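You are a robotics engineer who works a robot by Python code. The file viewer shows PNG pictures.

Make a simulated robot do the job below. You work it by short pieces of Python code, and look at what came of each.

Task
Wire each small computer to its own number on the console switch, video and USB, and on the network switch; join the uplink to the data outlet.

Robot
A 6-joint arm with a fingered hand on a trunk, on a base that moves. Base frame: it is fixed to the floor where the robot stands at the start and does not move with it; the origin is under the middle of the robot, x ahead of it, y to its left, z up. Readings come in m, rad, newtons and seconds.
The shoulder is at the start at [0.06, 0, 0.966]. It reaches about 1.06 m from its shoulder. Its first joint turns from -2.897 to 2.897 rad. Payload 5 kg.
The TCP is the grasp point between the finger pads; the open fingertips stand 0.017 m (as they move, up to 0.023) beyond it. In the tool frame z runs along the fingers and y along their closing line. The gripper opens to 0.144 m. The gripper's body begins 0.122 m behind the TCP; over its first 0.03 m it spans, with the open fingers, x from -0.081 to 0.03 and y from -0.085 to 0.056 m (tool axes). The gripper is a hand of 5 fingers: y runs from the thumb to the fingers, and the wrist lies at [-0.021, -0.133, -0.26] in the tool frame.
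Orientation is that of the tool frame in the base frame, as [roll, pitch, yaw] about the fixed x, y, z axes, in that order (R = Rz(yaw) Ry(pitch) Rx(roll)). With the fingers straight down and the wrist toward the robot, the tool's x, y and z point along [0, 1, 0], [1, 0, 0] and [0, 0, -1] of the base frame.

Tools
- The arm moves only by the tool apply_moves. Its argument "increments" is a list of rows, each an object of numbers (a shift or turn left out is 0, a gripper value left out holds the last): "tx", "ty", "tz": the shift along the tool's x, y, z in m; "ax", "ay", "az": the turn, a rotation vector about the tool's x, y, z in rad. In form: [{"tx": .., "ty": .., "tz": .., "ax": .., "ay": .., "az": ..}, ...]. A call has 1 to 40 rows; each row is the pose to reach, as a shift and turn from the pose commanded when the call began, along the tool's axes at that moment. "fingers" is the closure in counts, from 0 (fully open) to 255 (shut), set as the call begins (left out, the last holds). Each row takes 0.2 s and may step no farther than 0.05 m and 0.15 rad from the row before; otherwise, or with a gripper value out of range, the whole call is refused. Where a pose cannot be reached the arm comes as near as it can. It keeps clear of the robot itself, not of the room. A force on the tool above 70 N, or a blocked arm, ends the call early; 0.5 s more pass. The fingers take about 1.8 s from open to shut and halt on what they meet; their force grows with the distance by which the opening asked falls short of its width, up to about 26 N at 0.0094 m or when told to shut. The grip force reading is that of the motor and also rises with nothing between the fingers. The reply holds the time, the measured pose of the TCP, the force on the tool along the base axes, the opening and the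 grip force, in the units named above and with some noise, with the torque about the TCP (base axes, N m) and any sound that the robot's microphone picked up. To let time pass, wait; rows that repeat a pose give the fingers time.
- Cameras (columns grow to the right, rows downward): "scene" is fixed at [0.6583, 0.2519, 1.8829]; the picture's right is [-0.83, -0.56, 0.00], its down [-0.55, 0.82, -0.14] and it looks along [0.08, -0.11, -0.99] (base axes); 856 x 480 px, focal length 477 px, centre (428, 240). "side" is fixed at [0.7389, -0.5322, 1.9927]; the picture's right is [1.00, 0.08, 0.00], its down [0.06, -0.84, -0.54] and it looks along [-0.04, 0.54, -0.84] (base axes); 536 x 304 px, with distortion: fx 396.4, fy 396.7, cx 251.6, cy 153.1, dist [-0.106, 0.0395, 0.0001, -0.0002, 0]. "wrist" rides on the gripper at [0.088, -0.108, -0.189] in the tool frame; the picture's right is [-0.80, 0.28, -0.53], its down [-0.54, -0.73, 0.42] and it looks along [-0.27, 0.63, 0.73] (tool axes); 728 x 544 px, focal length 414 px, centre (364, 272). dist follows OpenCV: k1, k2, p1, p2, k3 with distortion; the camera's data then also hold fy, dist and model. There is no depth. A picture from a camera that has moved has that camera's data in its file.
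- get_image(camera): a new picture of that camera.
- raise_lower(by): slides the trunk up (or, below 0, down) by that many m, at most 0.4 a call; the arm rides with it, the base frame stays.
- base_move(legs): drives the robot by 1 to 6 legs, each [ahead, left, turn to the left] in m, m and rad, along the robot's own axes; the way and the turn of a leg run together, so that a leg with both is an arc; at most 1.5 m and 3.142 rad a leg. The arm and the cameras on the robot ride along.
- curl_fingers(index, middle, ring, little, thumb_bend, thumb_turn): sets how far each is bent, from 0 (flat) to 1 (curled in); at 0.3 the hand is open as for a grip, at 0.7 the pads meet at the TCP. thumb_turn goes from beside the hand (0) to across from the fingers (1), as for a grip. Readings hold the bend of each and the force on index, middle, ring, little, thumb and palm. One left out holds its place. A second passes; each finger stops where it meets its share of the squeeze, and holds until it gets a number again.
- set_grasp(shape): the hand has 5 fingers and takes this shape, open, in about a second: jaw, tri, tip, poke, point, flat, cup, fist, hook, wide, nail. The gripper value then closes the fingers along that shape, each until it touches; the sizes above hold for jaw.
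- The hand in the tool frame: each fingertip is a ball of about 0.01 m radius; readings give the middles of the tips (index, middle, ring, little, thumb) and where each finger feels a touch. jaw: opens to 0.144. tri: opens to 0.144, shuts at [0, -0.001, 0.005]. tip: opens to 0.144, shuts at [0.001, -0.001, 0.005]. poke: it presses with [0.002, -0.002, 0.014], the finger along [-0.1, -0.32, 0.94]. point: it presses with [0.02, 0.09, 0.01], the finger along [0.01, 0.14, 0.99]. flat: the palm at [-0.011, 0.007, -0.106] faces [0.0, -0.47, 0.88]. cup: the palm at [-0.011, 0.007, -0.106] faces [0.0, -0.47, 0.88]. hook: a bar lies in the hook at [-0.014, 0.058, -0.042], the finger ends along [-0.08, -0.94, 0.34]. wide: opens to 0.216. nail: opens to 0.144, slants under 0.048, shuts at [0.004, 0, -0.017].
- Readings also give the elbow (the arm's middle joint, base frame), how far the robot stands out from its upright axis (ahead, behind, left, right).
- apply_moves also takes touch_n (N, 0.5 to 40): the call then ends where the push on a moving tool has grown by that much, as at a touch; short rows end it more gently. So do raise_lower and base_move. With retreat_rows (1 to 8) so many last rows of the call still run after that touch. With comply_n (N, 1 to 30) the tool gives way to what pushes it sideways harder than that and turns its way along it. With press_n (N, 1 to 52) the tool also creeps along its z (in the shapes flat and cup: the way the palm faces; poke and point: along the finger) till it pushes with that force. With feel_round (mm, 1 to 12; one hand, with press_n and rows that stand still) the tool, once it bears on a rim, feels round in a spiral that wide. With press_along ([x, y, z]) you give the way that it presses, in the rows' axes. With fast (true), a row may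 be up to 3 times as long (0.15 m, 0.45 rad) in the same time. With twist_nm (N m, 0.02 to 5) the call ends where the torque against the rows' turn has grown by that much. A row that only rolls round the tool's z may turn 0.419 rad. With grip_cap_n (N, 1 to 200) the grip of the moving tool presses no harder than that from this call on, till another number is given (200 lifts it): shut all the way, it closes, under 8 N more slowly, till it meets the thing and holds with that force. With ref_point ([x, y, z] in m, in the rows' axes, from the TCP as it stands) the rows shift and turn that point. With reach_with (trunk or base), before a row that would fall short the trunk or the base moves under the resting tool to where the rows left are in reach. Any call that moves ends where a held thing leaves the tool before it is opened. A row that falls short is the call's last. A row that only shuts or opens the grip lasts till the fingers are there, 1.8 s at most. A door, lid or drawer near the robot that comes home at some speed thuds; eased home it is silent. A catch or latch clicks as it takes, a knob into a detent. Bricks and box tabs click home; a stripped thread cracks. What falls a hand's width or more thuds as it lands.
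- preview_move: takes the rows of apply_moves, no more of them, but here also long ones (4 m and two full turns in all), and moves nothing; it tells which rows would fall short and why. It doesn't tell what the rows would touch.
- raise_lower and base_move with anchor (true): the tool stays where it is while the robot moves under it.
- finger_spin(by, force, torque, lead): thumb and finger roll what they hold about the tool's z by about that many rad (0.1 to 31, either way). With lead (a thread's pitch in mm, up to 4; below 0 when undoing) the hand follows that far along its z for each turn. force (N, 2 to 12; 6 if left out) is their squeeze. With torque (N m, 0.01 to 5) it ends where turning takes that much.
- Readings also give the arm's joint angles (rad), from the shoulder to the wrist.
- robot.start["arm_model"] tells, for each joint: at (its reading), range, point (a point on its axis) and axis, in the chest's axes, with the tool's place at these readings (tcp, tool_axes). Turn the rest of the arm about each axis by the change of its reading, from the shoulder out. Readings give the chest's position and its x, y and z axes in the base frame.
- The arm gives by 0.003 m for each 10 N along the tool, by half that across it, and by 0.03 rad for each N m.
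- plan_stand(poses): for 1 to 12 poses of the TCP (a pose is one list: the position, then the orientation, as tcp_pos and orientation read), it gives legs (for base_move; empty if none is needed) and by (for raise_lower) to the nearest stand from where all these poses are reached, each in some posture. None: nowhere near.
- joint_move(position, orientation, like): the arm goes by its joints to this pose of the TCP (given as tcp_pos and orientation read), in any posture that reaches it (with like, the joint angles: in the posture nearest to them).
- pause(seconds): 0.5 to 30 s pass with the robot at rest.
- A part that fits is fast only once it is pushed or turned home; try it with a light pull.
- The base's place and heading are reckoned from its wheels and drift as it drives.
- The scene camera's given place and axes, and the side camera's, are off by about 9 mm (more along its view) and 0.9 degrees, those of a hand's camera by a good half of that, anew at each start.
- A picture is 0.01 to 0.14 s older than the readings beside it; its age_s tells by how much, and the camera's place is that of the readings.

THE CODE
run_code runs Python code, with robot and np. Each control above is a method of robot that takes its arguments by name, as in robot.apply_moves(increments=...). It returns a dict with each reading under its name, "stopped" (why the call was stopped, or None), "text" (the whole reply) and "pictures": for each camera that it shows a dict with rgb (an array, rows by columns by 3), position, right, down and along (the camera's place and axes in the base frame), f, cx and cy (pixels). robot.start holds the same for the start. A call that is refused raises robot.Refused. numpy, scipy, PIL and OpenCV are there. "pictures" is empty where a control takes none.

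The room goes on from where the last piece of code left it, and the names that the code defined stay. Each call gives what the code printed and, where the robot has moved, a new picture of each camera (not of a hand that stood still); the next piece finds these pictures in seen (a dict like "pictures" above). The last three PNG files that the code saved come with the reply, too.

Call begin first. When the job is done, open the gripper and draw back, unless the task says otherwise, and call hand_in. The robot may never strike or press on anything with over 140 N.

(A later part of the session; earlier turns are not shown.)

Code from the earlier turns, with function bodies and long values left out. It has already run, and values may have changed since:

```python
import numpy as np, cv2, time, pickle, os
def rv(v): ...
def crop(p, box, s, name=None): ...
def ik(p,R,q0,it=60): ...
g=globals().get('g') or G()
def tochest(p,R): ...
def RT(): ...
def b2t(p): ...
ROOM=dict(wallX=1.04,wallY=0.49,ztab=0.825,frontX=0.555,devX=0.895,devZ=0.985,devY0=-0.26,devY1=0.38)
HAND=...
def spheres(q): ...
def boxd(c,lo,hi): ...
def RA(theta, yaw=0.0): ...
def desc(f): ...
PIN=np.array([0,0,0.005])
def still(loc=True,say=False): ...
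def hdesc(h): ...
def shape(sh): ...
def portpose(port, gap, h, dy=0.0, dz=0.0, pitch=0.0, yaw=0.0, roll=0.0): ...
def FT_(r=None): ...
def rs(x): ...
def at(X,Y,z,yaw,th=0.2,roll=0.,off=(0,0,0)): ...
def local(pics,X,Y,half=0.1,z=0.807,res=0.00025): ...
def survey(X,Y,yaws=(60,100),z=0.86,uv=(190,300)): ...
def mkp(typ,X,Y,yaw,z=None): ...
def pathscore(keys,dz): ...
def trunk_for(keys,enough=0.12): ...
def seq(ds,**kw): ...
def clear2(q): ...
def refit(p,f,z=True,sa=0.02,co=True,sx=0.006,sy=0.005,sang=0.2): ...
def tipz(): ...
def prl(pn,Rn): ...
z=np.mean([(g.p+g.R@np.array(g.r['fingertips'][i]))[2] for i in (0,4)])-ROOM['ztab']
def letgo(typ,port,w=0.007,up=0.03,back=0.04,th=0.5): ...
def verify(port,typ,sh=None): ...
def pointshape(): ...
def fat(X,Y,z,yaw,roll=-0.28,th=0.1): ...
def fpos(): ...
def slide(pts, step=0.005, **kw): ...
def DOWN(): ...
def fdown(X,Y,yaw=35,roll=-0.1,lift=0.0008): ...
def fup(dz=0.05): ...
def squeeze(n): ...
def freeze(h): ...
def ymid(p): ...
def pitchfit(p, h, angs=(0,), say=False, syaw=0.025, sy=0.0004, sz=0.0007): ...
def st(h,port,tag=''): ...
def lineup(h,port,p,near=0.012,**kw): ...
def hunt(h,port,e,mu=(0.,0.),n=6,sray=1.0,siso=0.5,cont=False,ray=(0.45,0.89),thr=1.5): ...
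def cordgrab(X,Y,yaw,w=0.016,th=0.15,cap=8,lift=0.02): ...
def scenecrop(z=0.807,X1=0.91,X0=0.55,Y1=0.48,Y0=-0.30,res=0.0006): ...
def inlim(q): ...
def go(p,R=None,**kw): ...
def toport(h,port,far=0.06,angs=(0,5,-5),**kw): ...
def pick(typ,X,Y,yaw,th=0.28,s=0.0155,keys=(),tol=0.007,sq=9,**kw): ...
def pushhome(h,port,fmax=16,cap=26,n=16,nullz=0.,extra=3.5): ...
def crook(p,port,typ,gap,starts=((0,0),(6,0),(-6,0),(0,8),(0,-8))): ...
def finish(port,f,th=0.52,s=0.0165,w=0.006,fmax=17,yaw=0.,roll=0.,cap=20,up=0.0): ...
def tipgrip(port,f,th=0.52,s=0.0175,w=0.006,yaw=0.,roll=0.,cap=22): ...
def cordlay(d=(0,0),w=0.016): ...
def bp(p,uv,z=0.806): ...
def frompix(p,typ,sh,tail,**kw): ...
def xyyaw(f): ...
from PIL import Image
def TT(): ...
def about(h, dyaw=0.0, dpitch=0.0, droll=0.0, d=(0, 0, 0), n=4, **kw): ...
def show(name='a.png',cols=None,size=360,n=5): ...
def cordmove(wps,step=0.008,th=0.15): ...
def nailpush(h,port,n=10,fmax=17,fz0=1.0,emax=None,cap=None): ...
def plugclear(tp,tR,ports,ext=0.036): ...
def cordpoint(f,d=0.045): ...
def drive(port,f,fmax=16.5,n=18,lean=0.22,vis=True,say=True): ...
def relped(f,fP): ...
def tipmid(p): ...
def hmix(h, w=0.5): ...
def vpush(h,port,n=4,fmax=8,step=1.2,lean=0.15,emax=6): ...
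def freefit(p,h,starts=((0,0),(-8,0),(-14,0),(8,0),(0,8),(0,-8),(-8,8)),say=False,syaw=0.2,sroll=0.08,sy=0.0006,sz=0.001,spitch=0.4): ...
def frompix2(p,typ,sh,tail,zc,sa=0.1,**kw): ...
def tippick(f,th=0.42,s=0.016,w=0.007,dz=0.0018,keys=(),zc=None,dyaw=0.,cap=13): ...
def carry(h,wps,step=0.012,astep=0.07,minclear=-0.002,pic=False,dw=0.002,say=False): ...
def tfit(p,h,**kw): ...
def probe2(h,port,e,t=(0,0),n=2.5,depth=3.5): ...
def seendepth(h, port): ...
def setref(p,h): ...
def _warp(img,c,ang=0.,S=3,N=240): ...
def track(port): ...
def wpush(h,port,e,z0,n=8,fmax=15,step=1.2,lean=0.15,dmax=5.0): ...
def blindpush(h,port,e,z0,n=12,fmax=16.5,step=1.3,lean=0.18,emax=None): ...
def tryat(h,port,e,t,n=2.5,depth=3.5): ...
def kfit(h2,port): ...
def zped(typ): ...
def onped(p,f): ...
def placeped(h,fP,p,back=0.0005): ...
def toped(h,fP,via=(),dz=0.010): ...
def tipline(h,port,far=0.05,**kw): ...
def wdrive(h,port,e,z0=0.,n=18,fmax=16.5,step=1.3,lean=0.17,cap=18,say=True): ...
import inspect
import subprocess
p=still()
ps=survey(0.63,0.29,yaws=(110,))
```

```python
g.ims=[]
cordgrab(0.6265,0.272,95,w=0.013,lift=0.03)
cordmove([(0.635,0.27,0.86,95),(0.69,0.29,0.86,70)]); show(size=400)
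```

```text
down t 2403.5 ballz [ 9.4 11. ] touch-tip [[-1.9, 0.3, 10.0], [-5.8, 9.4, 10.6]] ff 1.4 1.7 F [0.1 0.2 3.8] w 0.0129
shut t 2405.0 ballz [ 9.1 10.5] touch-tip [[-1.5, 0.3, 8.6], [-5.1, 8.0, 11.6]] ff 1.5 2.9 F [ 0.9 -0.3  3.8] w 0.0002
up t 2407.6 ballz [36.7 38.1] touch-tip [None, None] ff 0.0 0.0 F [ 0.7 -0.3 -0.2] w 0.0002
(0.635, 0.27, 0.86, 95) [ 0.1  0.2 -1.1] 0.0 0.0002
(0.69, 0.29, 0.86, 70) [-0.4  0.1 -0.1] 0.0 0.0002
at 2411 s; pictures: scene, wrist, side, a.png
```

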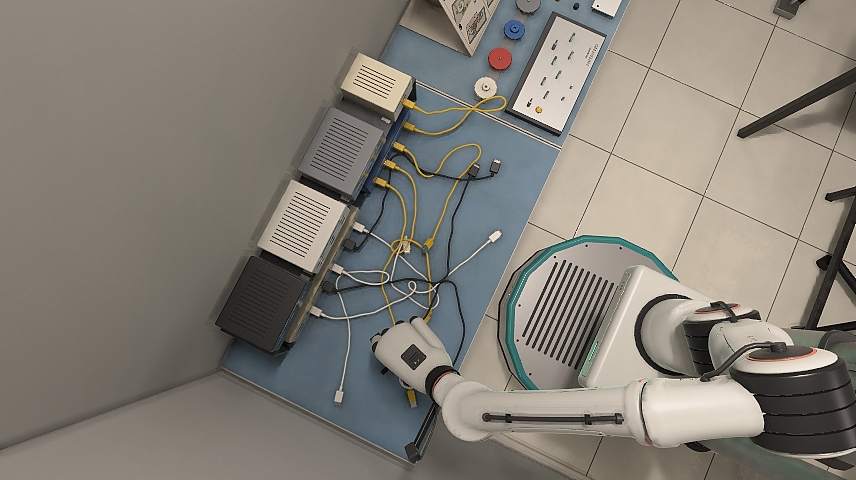

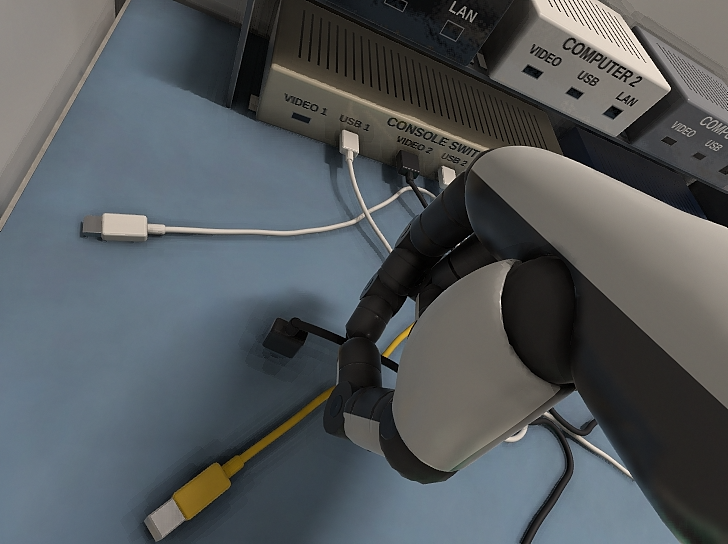

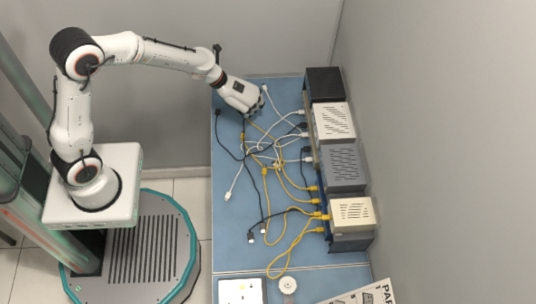

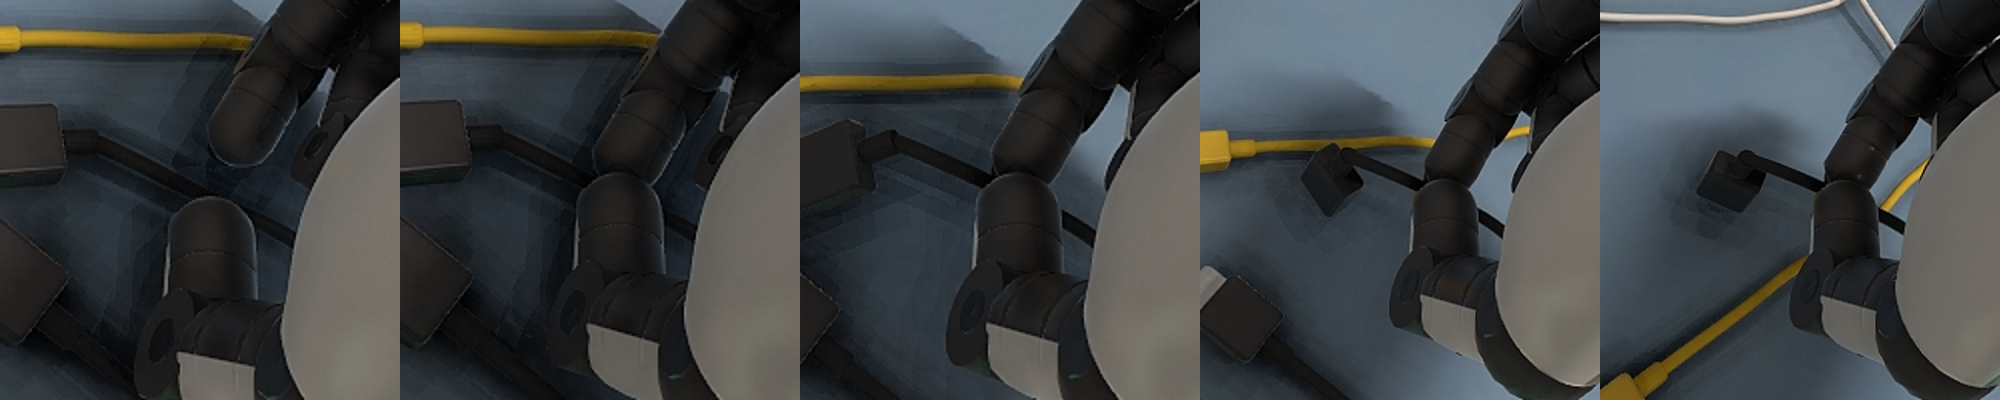

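```python
g.ims=[]
cordmove([(0.718,0.335,0.86,70),(0.718,0.335,0.846,70),(0.714,0.324,0.835,70),(0.710,0.312,0.823,70)])
p=cordlay((-0.003,-0.007)); show(size=400)
```

```text
(0.718, 0.335, 0.86, 70) [-0.2 -0.3 -0.6] 0.0 0.0002
(0.718, 0.335, 0.846, 70) [0.4 0.  0.5] 0.0 0.0002
(0.714, 0.324, 0.835, 70) [-0.2  0.2  0.2] 0.0 0.0002
(0.71, 0.312, 0.823, 70) [0.4 0.6 0.8] 0.0 0.0002
laid t 2418.8 ballz [ 8.7 10.1] touch-tip [None, None] ff 0.1 0.3 F [-0.6 -0.2  0.6] w 0.0002
at 2423 s; pictures: scene, wrist, side, a.png
```

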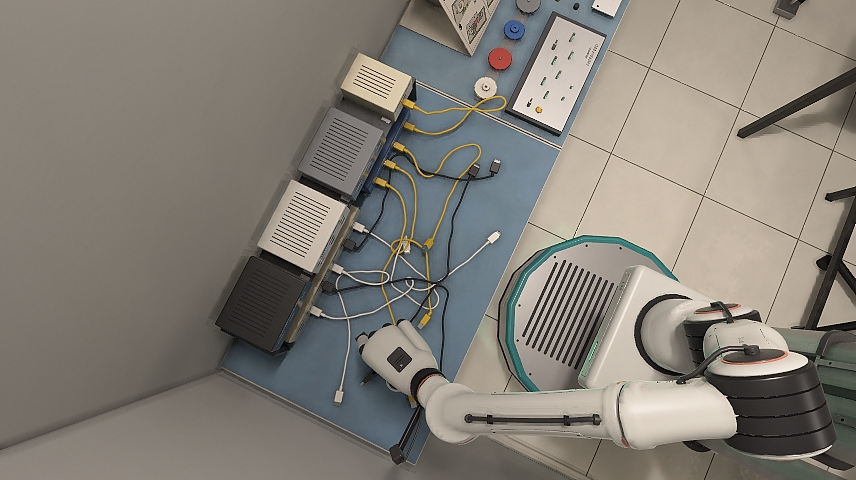

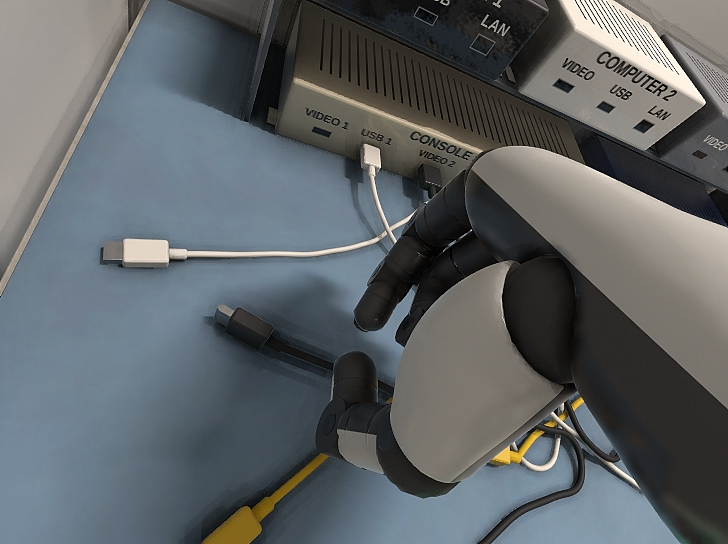

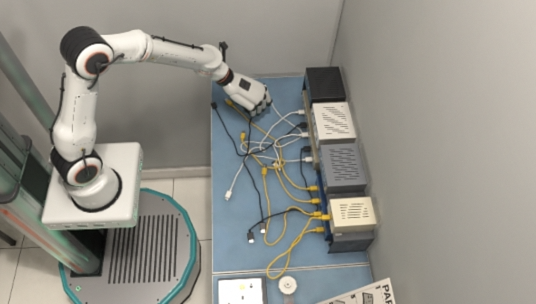

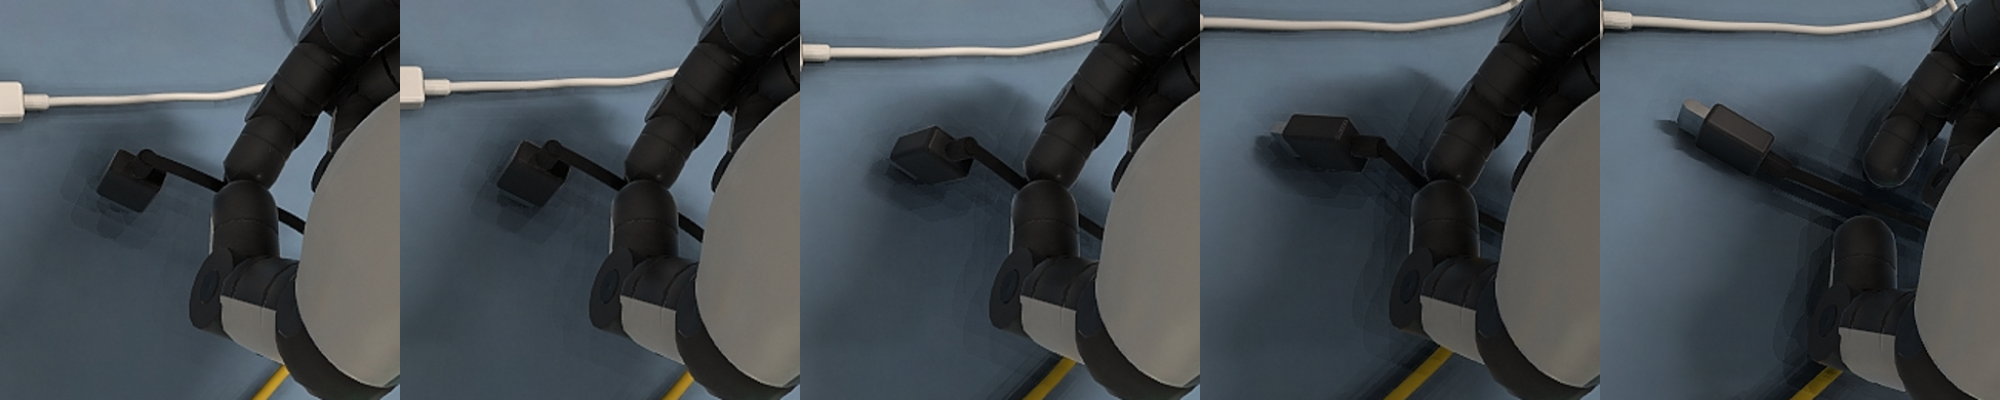

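```python
ps=survey(0.63,0.33,yaws=(130,),z=0.90,uv=(230,280))
Image.fromarray(local(ps,0.65,0.30,0.13)).save('a.png')
```

```text
at 2427 s; pictures: scene, wrist, side, a.png
```

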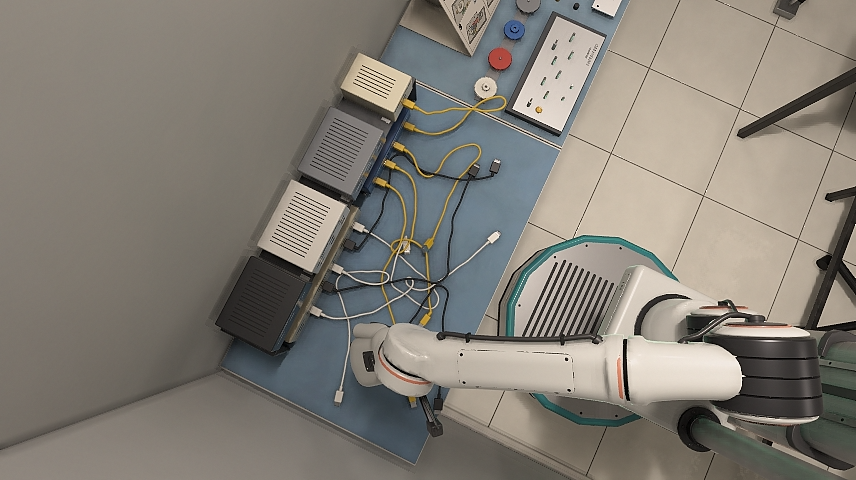

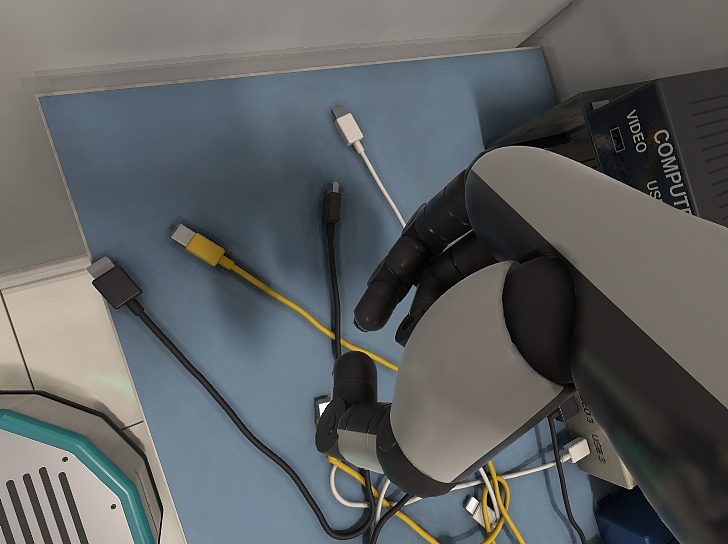

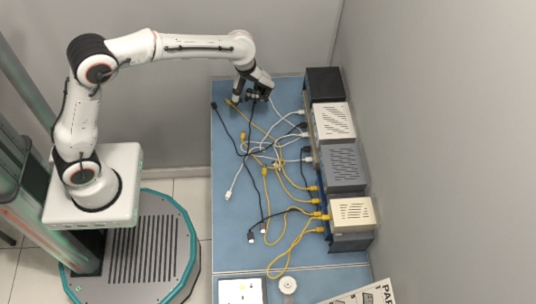

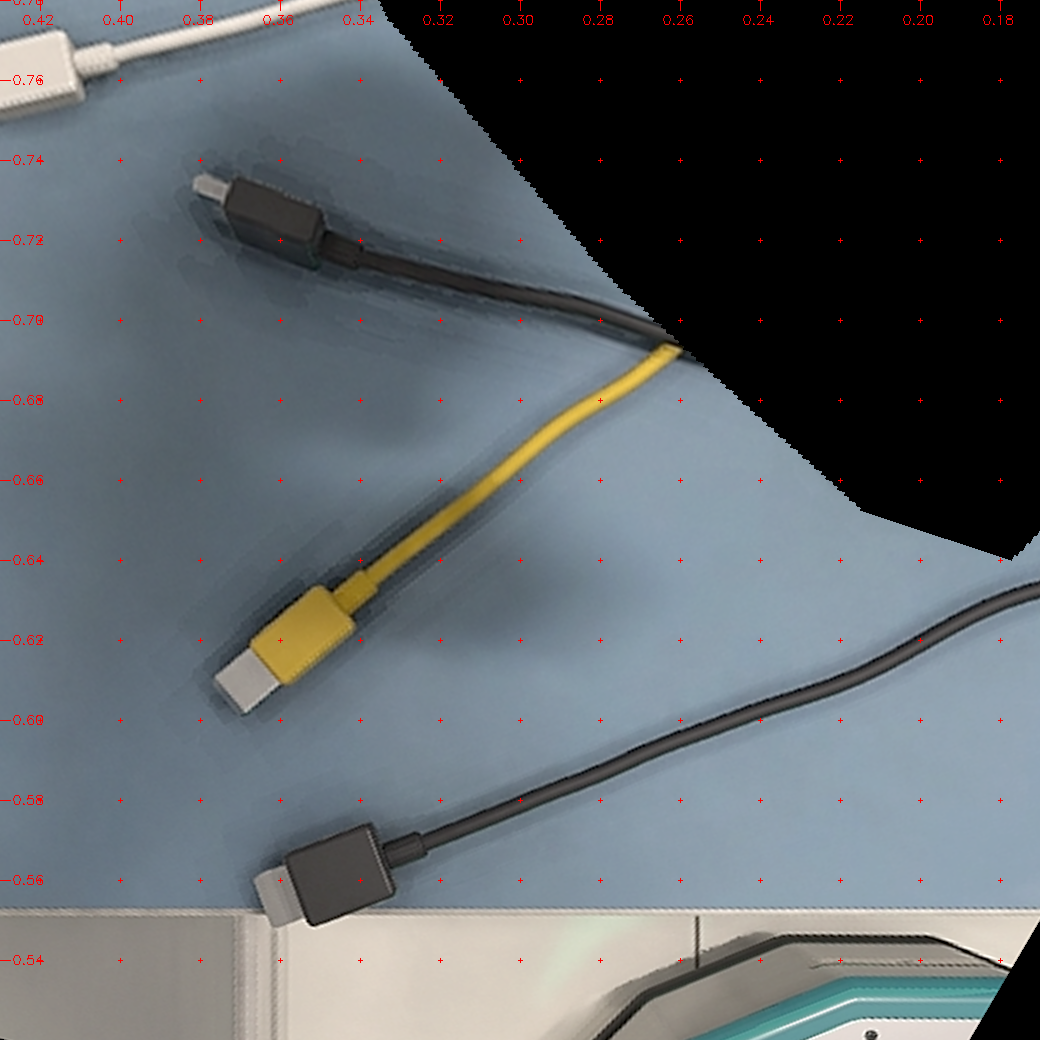

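```python
g.ims=[]
cordgrab(0.5885,0.277,110,w=0.013,lift=0.006)
z=b2t(g.p+g.R@PIN)[2]; print(z)
cordmove([(0.599,0.252,z,110),(0.609,0.228,z,110)],step=0.004); show(size=400)
```

```text
Traceback (most recent call last):
  File "code271", line 2, in <module>
    cordgrab(0.5885,0.277,110,w=0.013,lift=0.006)
    ~~~~~~~~^^^^^^^^^^^^^^^^^^^^^^^^^^^^^^^^^^^^^
RuntimeError: path not ok {'q': array([-0.5406,  0.1354,  0.    ,  2.3811, -0.1767, -0.0423,  0.4361]), 'err': 0.0, 'lim': 0.185, 'jump': 1.216, 'clear': (np.float64(0.0058), 'hand(0.003, 0.018, -0.016)', 'table')}
at 2430 s; pictures: scene, wrist, side
```

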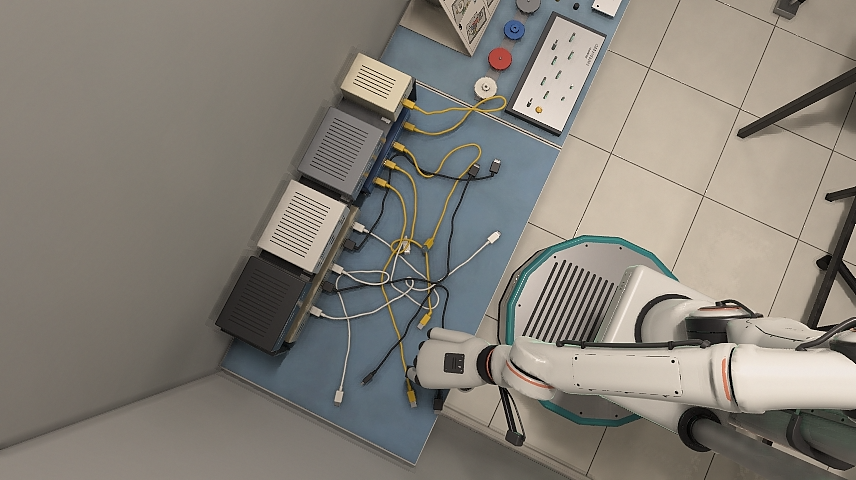

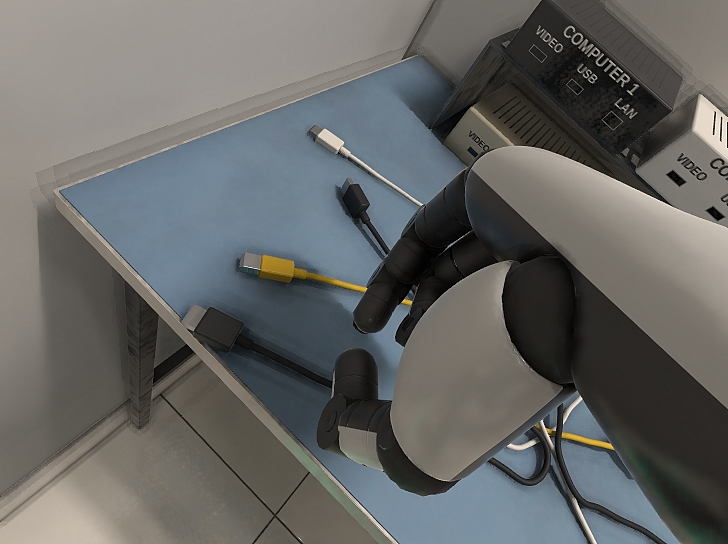

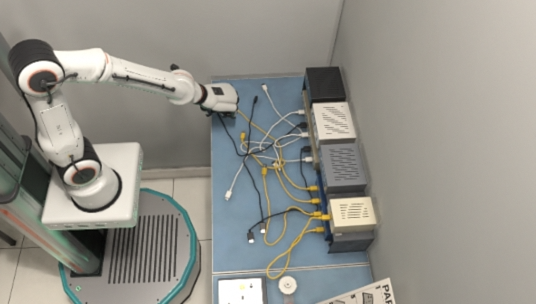

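```python
keys=[at(0.5885,0.277,0.87,110,0.15),at(0.5885,0.277,0.81,110,0.15),at(0.609,0.228,0.815,110,0.15)]
print(g.q.round(2),[(z,round(pathscore(keys,z-g.cp[2]),2)) for z in (0.72,0.77,0.82,0.87,0.92,0.97,1.02,1.1)])
print(trunk_for(keys,enough=0.15),g.cp)
g.ims=[]
cordgrab(0.5885,0.277,110,w=0.013,lift=0.006)
z=b2t(g.p+g.R@PIN)[2]; print(z)
cordmove([(0.599,0.252,z,110),(0.609,0.228,z,110)],step=0.004); show(size=400)
```

```text
[-0.54  0.01  0.    2.35  0.07  0.13  0.1 ] [(0.72, np.float64(0.14)), (0.77, np.float64(0.14)), (0.82, np.float64(0.14)), (0.87, np.float64(0.14)), (0.92, np.float64(0.11)), (0.97, np.float64(-0.05)), (1.02, np.float64(-0.12)), (1.1, np.float64(-0.14))]
trunk -0.11 [(np.float64(0.18), 0.82), (np.float64(0.22), 0.87), (np.float64(0.1), 0.92), (np.float64(-0.06), 0.97), (np.float64(-0.14), 1.03), (np.float64(-0.14), 1.1)]
0.22109456956004087 [0.1187 0.0092 0.8735]
down t 2442.1 ballz [ 7.8 10.4] touch-tip [[-1.1, 0.0, 9.4], [-4.8, 7.9, 11.3]] ff 0.7 1.3 F [-0.7 -0.1  3.1] w 0.0134
shut t 2443.1 ballz [ 8.5 11.3] touch-tip [None, None] ff 0.0 0.0 F [-0.6 -0.5  1. ] w 0.0027
t 2444.2 p [0.5441, 0.3584, 0.7967] o [3.142, -0.149, 2.067] F [-0.3, 0.2, 0.7] w 0.0 ff [0.1, 0.0, 0.0, 0.0, 0.0, 0.0] q [-0.541, -0.148, 0.0, 2.257, -0.094, 0.431, 0.115] stop stopped in row 3: the held thing left the tool; the commanded pose is now the measured one
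up t 2444.2 ballz [12.8 15.2] touch-tip [None, None] ff 0.1 0.0 F [-0.3  0.2  0.7] w 0.0
0.8140015216199774
(0.599, 0.252, np.float64(0.8140015216199774), 110) [-0.3  0.8 -0.3] 0.0 0.0
(0.609, 0.228, np.float64(0.8140015216199774), 110) [-0.4  2.3  2.6] 0.0 0.0
at 2448 s; pictures: scene, wrist, side, a.png
```

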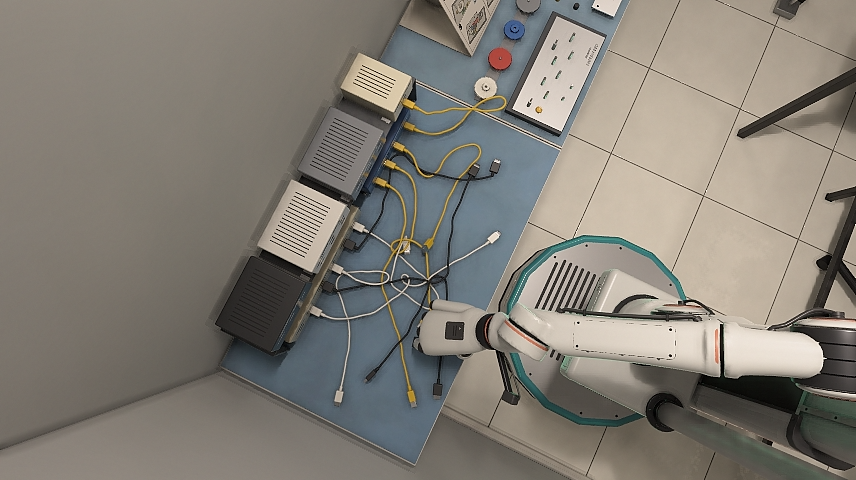

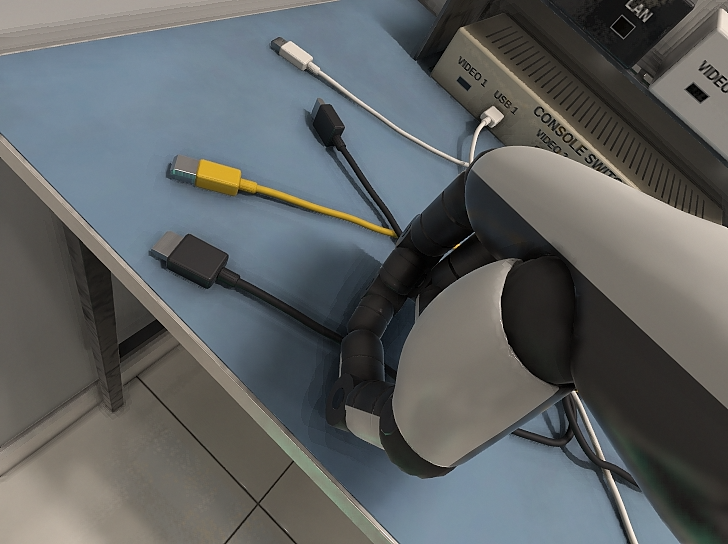

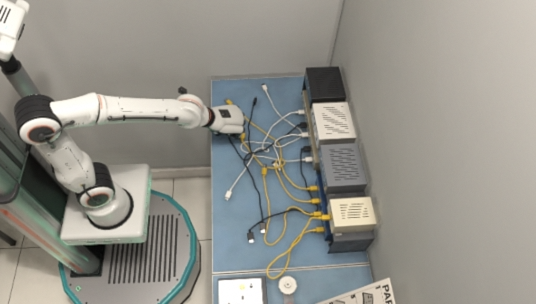

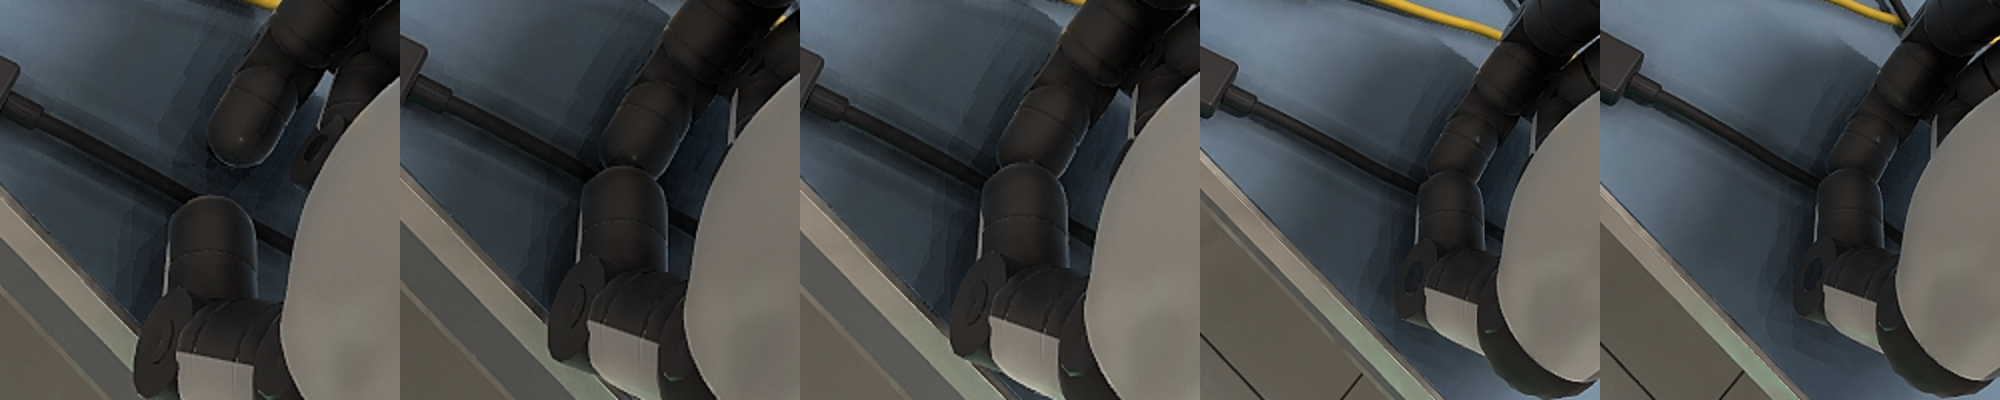

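```python
g.ims=[]
seq([(-1.5,4,0)]*2)
p=cordlay((0,0))
ps=survey(0.63,0.27,yaws=(125,),z=0.90,uv=(230,280))
Image.fromarray(local(ps,0.66,0.26,0.14)).save('a.png')
```

```text
laid t 2450.8 ballz [13.  15.8] touch-tip [None, None] ff 0.0 0.1 F [-0.6 -0.3  1.6] w 0.0
at 2458 s; pictures: scene, wrist, side, a.png
```

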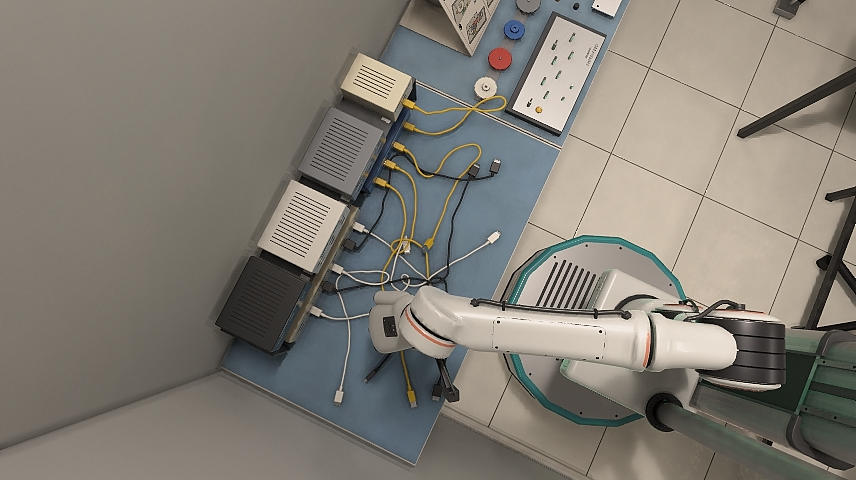

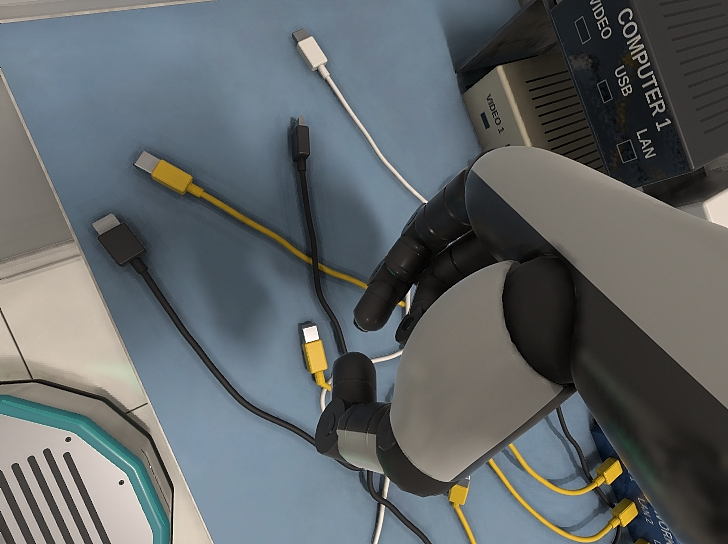

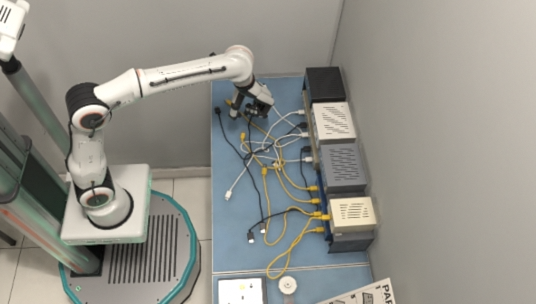

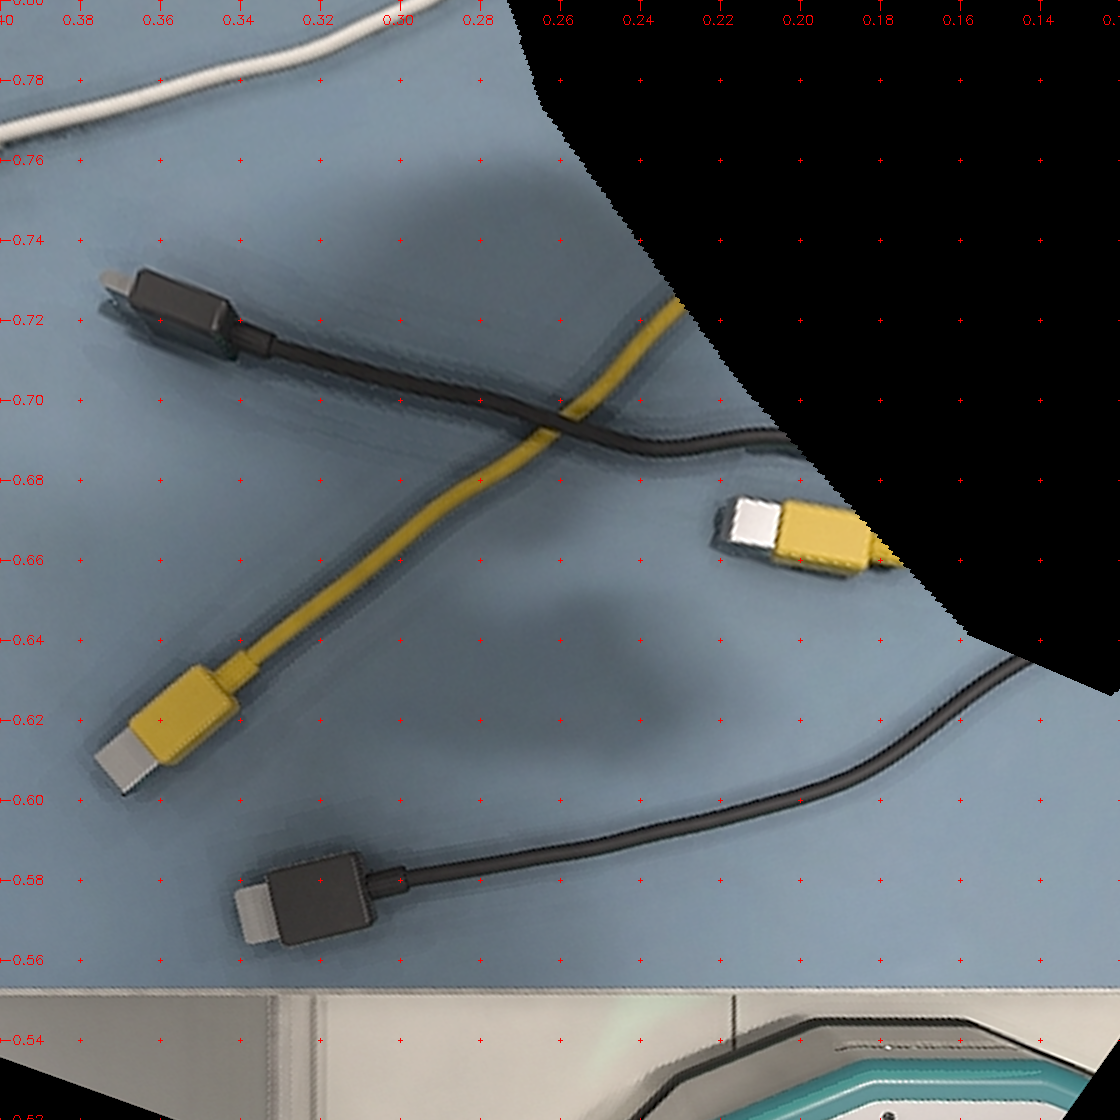

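```python
print(subprocess.run("grep -h -A22 'def spheres(' lib*.py | tail -23; grep -h -A16 'def clear2(' lib*.py | tail -17",shell=True,capture_output=True,text=True).stdout)
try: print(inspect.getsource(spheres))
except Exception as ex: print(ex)
print(ROOM); print(HAND)
```

```text
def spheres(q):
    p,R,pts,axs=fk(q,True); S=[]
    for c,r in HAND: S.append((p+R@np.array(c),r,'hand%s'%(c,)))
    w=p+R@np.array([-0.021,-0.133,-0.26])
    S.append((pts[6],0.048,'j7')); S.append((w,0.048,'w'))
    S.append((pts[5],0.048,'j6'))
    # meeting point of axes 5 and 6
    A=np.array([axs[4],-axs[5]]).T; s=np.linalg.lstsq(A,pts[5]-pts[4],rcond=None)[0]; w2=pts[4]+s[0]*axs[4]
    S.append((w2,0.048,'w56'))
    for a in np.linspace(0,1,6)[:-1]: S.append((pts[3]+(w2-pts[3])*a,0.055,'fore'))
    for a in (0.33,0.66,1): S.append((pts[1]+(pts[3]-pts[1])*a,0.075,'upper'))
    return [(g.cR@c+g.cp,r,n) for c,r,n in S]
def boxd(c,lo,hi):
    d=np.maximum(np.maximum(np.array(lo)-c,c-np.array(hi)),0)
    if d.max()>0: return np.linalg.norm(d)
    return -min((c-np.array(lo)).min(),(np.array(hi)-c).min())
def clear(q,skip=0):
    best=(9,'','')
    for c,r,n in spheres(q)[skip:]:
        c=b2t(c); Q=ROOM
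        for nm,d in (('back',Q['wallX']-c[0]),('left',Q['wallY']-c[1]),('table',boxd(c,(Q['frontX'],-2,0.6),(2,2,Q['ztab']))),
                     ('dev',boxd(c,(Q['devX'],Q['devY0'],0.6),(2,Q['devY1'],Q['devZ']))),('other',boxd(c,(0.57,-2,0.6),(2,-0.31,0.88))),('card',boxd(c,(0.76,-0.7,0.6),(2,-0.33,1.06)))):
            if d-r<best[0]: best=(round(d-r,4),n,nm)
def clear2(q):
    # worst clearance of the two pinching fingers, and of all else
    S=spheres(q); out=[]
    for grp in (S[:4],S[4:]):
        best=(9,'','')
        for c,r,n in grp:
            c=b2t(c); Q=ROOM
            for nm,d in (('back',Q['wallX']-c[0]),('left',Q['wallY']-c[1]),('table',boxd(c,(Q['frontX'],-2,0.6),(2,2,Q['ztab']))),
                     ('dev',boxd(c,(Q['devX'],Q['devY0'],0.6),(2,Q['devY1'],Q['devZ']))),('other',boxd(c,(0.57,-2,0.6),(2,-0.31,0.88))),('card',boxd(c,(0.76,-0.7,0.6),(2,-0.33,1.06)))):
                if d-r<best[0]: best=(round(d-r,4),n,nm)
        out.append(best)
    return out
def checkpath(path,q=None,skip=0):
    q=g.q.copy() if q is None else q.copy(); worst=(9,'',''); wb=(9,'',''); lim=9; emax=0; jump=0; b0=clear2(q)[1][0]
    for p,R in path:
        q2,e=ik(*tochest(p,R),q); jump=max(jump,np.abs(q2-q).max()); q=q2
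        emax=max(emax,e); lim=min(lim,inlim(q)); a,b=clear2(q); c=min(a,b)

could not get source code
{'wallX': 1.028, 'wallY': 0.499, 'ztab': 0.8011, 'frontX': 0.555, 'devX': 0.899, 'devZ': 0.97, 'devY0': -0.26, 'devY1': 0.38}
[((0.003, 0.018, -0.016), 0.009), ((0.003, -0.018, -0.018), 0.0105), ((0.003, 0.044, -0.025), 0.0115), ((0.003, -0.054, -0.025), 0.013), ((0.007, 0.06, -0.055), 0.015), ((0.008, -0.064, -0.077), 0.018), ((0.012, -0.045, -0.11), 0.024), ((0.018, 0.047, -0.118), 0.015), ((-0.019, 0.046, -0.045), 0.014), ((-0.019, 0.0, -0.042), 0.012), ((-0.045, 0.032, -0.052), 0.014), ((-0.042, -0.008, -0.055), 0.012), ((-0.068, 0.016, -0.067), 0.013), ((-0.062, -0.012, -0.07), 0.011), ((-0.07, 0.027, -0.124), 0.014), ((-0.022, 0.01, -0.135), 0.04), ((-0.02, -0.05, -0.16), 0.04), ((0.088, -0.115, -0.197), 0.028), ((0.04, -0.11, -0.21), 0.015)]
at 2458 s; pictures: none, as the robot has not moved
```

```python
def fakeh(typ,th,dyaw=0.,droll=0.,s=0.016,m=np.array([0.0012,0.0,0.0044])):
    # plug pose in the tool for a pinch with tilt th, hand yawed by dyaw and rolled by droll relative to the plug
    Rt=RA(th,dyaw); Rt=RT()@rv([droll,0,0])@RT().T@Rt
    R=Rt.T@RT(); return dict(R=R,pos=m+R[:,0]*s,D=g.DIM[typ],typ=typ)
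def wallclear(tp,tR,cz,q0=np.array([-0.66,0.9,0,1.0,-1.3,1.9,1.9])):
    sv=g.cp.copy(); g.cp=np.r_[sv[:2],cz]
    try:
        q,e=ik(*tochest(tp,tR),q0.copy()); S=spheres(q); w=min((round(0.499-b2t(c)[1]-r,4),n) for c,r,n in S); d=clear2(q)[1]
        dv=min((round(boxd(b2t(c),(0.899,-0.26,0.6),(2,0.38,0.97))-r,4),n) for c,r,n in S[4:])
    finally: g.cp=sv
    return round(e,4),round(float(inlim(q)),2),round(float(q[3]),2),float(w[0]),w[1],float(dv[0])
for port in ('V1','C1V'):
  for th in (0.47,0.6):
    for dy,dr in ((0,0),(0.09,0),(0,0.07),(0.09,0.07)):
        hh=fakeh('K',th,dy,dr); tp,tR=portpose(port,-0.012,hh)
        print(port,th,dy,dr,[wallclear(tp,tR,cz) for cz in (0.92,1.05)])
```

```text
V1 0.47 0 0 [(0.0, 0.64, 0.67, -0.0074, 'j6', 0.019), (0.0, 0.75, 0.78, -0.0074, 'j6', 0.019)]
V1 0.47 0.09 0 [(0.0, 0.8, 0.84, 0.0057, 'j6', 0.0135), (0.0, 0.84, 0.92, 0.0057, 'j6', 0.0135)]
V1 0.47 0 0.07 [(0.0, 0.73, 0.76, 0.0087, 'j6', 0.019), (0.0, 0.82, 0.87, 0.0087, 'j6', 0.019)]
V1 0.47 0.09 0.07 [(0.0, 0.87, 0.9, 0.0218, 'j6', 0.0135), (0.0, 0.78, 0.99, 0.0218, 'j6', 0.0135)]
V1 0.6 0 0 [(0.0, 0.86, 0.9, -0.0074, 'j6', 0.026), (0.0, 0.63, 0.95, -0.0074, 'j6', 0.026)]
V1 0.6 0.09 0 [(0.0, 0.83, 1.03, 0.0082, 'j6', 0.0205), (0.0, 0.59, 1.08, 0.0082, 'j6', 0.0205)]
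V1 0.6 0 0.07 [(0.0, 0.81, 0.96, 0.0073, 'j6', 0.026), (0.0, 0.57, 1.02, 0.0073, 'j6', 0.026)]
V1 0.6 0.09 0.07 [(0.0, 0.77, 1.08, 0.0229, 'j6', 0.0205), (0.0, 0.53, 1.13, 0.0229, 'j6', 0.0205)]
C1V 0.47 0 0 [(0.0188, -0.04, -0.0, -0.0107, 'j6', 0.0333), (0.0, 0.56, 0.59, -0.0224, 'j6', 0.023)]
C1V 0.47 0.09 0 [(0.0, 0.29, 0.33, -0.0093, 'j6', 0.0182), (0.0, 0.74, 0.78, -0.0093, 'j6', 0.0182)]
C1V 0.47 0 0.07 [(0.0193, 0.23, 0.26, -0.0014, 'j6', 0.0264), (0.0, 0.66, 0.7, -0.0063, 'j6', 0.0213)]
C1V 0.47 0.09 0.07 [(0.0, 0.47, 0.51, 0.0068, 'j6', 0.0162), (0.0, 0.82, 0.86, 0.0068, 'j6', 0.0162)]
C1V 0.6 0 0 [(0.0, 0.51, 0.55, -0.0224, 'j6', 0.0282), (0.0, 0.8, 0.84, -0.0224, 'j6', 0.0282)]
C1V 0.6 0.09 0 [(0.0, 0.73, 0.76, -0.0068, 'j6', 0.0231), (0.0, 0.82, 0.98, -0.0068, 'j6', 0.0231)]
C1V 0.6 0 0.07 [(0.0, 0.6, 0.64, -0.0077, 'j6', 0.0271), (0.0, 0.8, 0.91, -0.0077, 'j6', 0.0271)]
C1V 0.6 0.09 0.07 [(0.0, 0.79, 0.82, 0.0079, 'j6', 0.0217), (0.0, 0.76, 1.04, 0.0079, 'j6', 0.0217)]
at 2458 s; pictures: none, as the robot has not moved
```

```python
g.ims=[]
fP=refit(ps[0],mkp('Y',0.6136,0.3635,131)); print(desc(fP))
h=pick('K',0.573,0.332,100,th=0.22,s=0.0135,sq=0,keys=[at(0.624,0.351,0.83,131,0.22)])
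print(hdesc(h),tipz()); show(size=400)
```

```text
Y pos [0.6137 0.3633 0.8059] yaw/pitch/roll [130.4  -0.4  -0.4] n 1 rms 0.18 sd [0.09 0.13 0.29]
trunk 0.25
hover K pos [0.5724 0.3314 0.8059] yaw/pitch/roll [103.1   0.2   0.4] n 1 rms 0.07 sd [0.22 0.11 0.29] moved 0.0009 0.05 edge 44 loc (8, 0.31, array([ 0.7, -0.1, -0.5, -0.4,  0.1, -0. ])) w 0.0235
down t 2471.9 ballz [ 8.8 10.7] touch-tip [None, [-4.2, 9.0, 11.1]] ff 0.1 2.0 F [-0.1  0.7  2.2] w 0.029 [0.1, 0.1, 0.1, 0.1, 2.0, 0.1]
height fix -0.0009
open  K tilt 12.9 yaw -0.2 roll 0.2 pinch(mm) [-13.1   1.5   5. ] tip [23.9  1.4 -7.1] rms 0.06 sd [0.21 0.11 0.29 1.   1.35 1.01]
shut  K tilt 12.2 yaw 0.0 roll 0.4 pinch(mm) [-14.1  -1.    5. ] tip [25.1 -1.  -7.2] rms 0.09 sd [0.24 0.31 0.42 1.38 1.66 0.95] 
 t 2474.5 ballz [ 8.7 11.2] touch-tip [[-0.4, -6.7, -0.8], [-1.3, 9.1, 3.8]] ff 7.0 8.5 F [-0.2 -0.2  1.8] w 0.0149
held  K tilt 12.5 yaw -0.3 roll -0.7 pinch(mm) [-14.1  -1.    5.2] tip [24.9 -1.1 -6.8] rms 0.08 sd [0.21 0.34 0.51 1.37 1.55 0.83] ff 4.3 4.1 w 0.0143
t 2476.2 ballz [20.5 22.1] touch-tip [[-0.8, -8.3, 1.3], [-1.2, 9.7, 1.7]] ff 4.3 4.1 F [-0.5 -0.5 -0.3] w 0.0143
K tilt 12.5 yaw -0.3 roll -0.7 pinch(mm) [-14.1  -1.    5.2] tip [24.9 -1.1 -6.8] rms 0.08 sd [0.21 0.34 0.51 1.37 1.55 0.83] t 2476.2 ballz [20.5 22.1] touch-tip [[-0.8, -8.3, 1.3], [-1.2, 9.7, 1.7]] ff 4.3 4.1 F [-0.5 -0.5 -0.3] w 0.0143
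at 2476 s; pictures: scene, wrist, side, a.png
```

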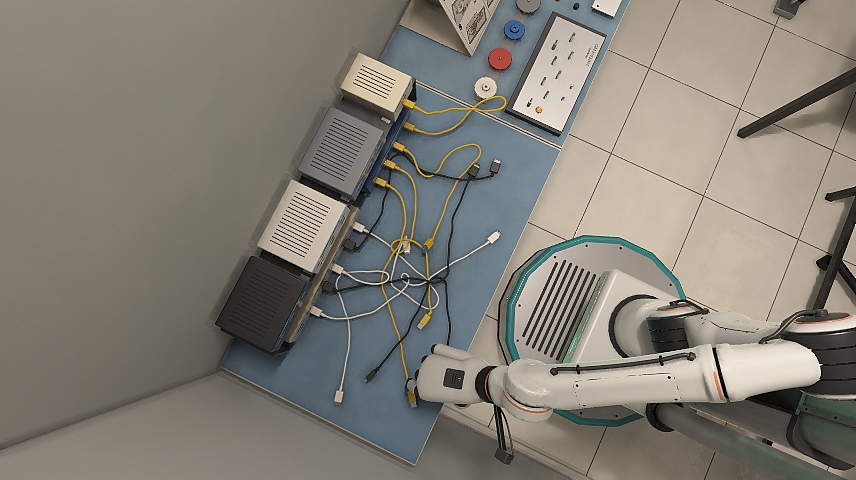

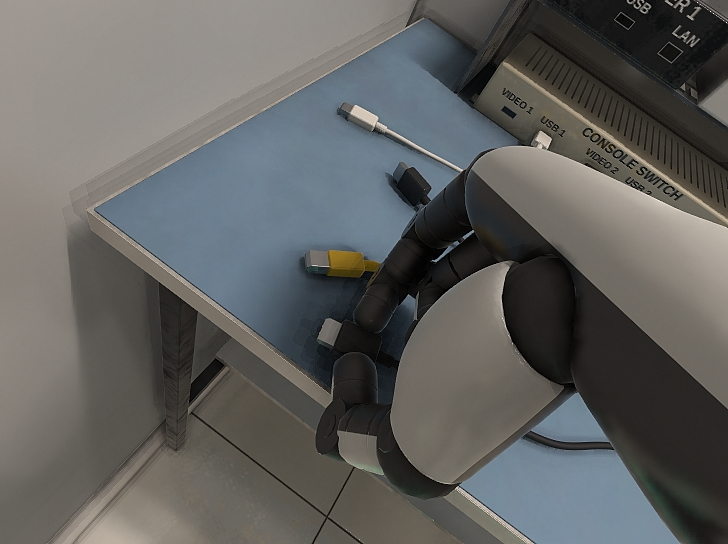

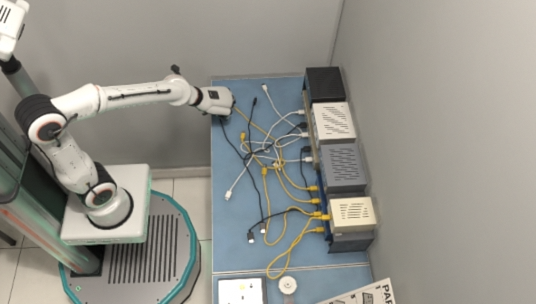

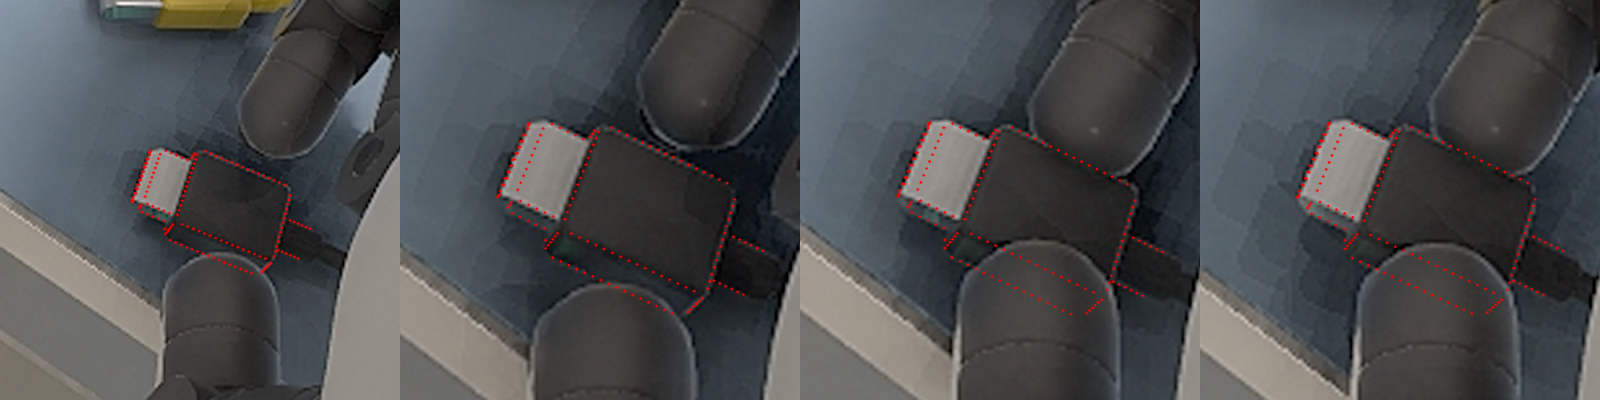

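```python
g.ims=[]
p=still(); fP=refit(p,fP); print(desc(fP),fP['moved'])
h,p=toped(h,fP,via=[(0.575,0.333,0.835,103),(0.62,0.365,0.835,120),(0.606,0.375,0.832,130)])
f=placeped(h,fP,p); show(size=500)
```

```text
Y pos [0.6137 0.3633 0.8059] yaw/pitch/roll [130.7  -0.6   0.3] n 1 rms 0.27 sd [0.24 0.1  0.28] (np.float64(9.76960670265605e-05), 0.013610576569535626)
  [0.614, 0.363, 0.826, 130.663] t 2481.9 ballz [28.3 30.3] touch-tip [[-0.2, -7.6, 1.3], [0.1, 9.6, 3.3]] ff 4.1 4.0 F [0.2 0.2 0.3] w 0.0146
K tilt 9.0 yaw 0.7 roll -0.9 pinch(mm) [-14.1  -1.3   5.5] tip [25.5 -1.  -7.9] rms 0.10 s
before on rest: along 1.1 side -0.7 up 18.8 dyaw -1.0
set t 2484.7 ballz [20.7 22.7] touch-tip [[0.3, -7.8, 0.9], [0.5, 9.6, 2.3]] ff 5.4 5.3 F [-0.2 -0.2  0.5] w 0.015
set    on rest: along -0.7 side 0.2 up 11.5 dyaw -0.9
open   on rest: along -2.4 side -9.5 up 9.7 dyaw -30.1 K pos [0.6226 0.3676 0.8155] yaw/pitch/roll [100.6  -0.6  -1.4] n 1 rms 0.12 sd [0.23 0.18 0.29]
at 2487 s; pictures: scene, wrist, side, a.png
```

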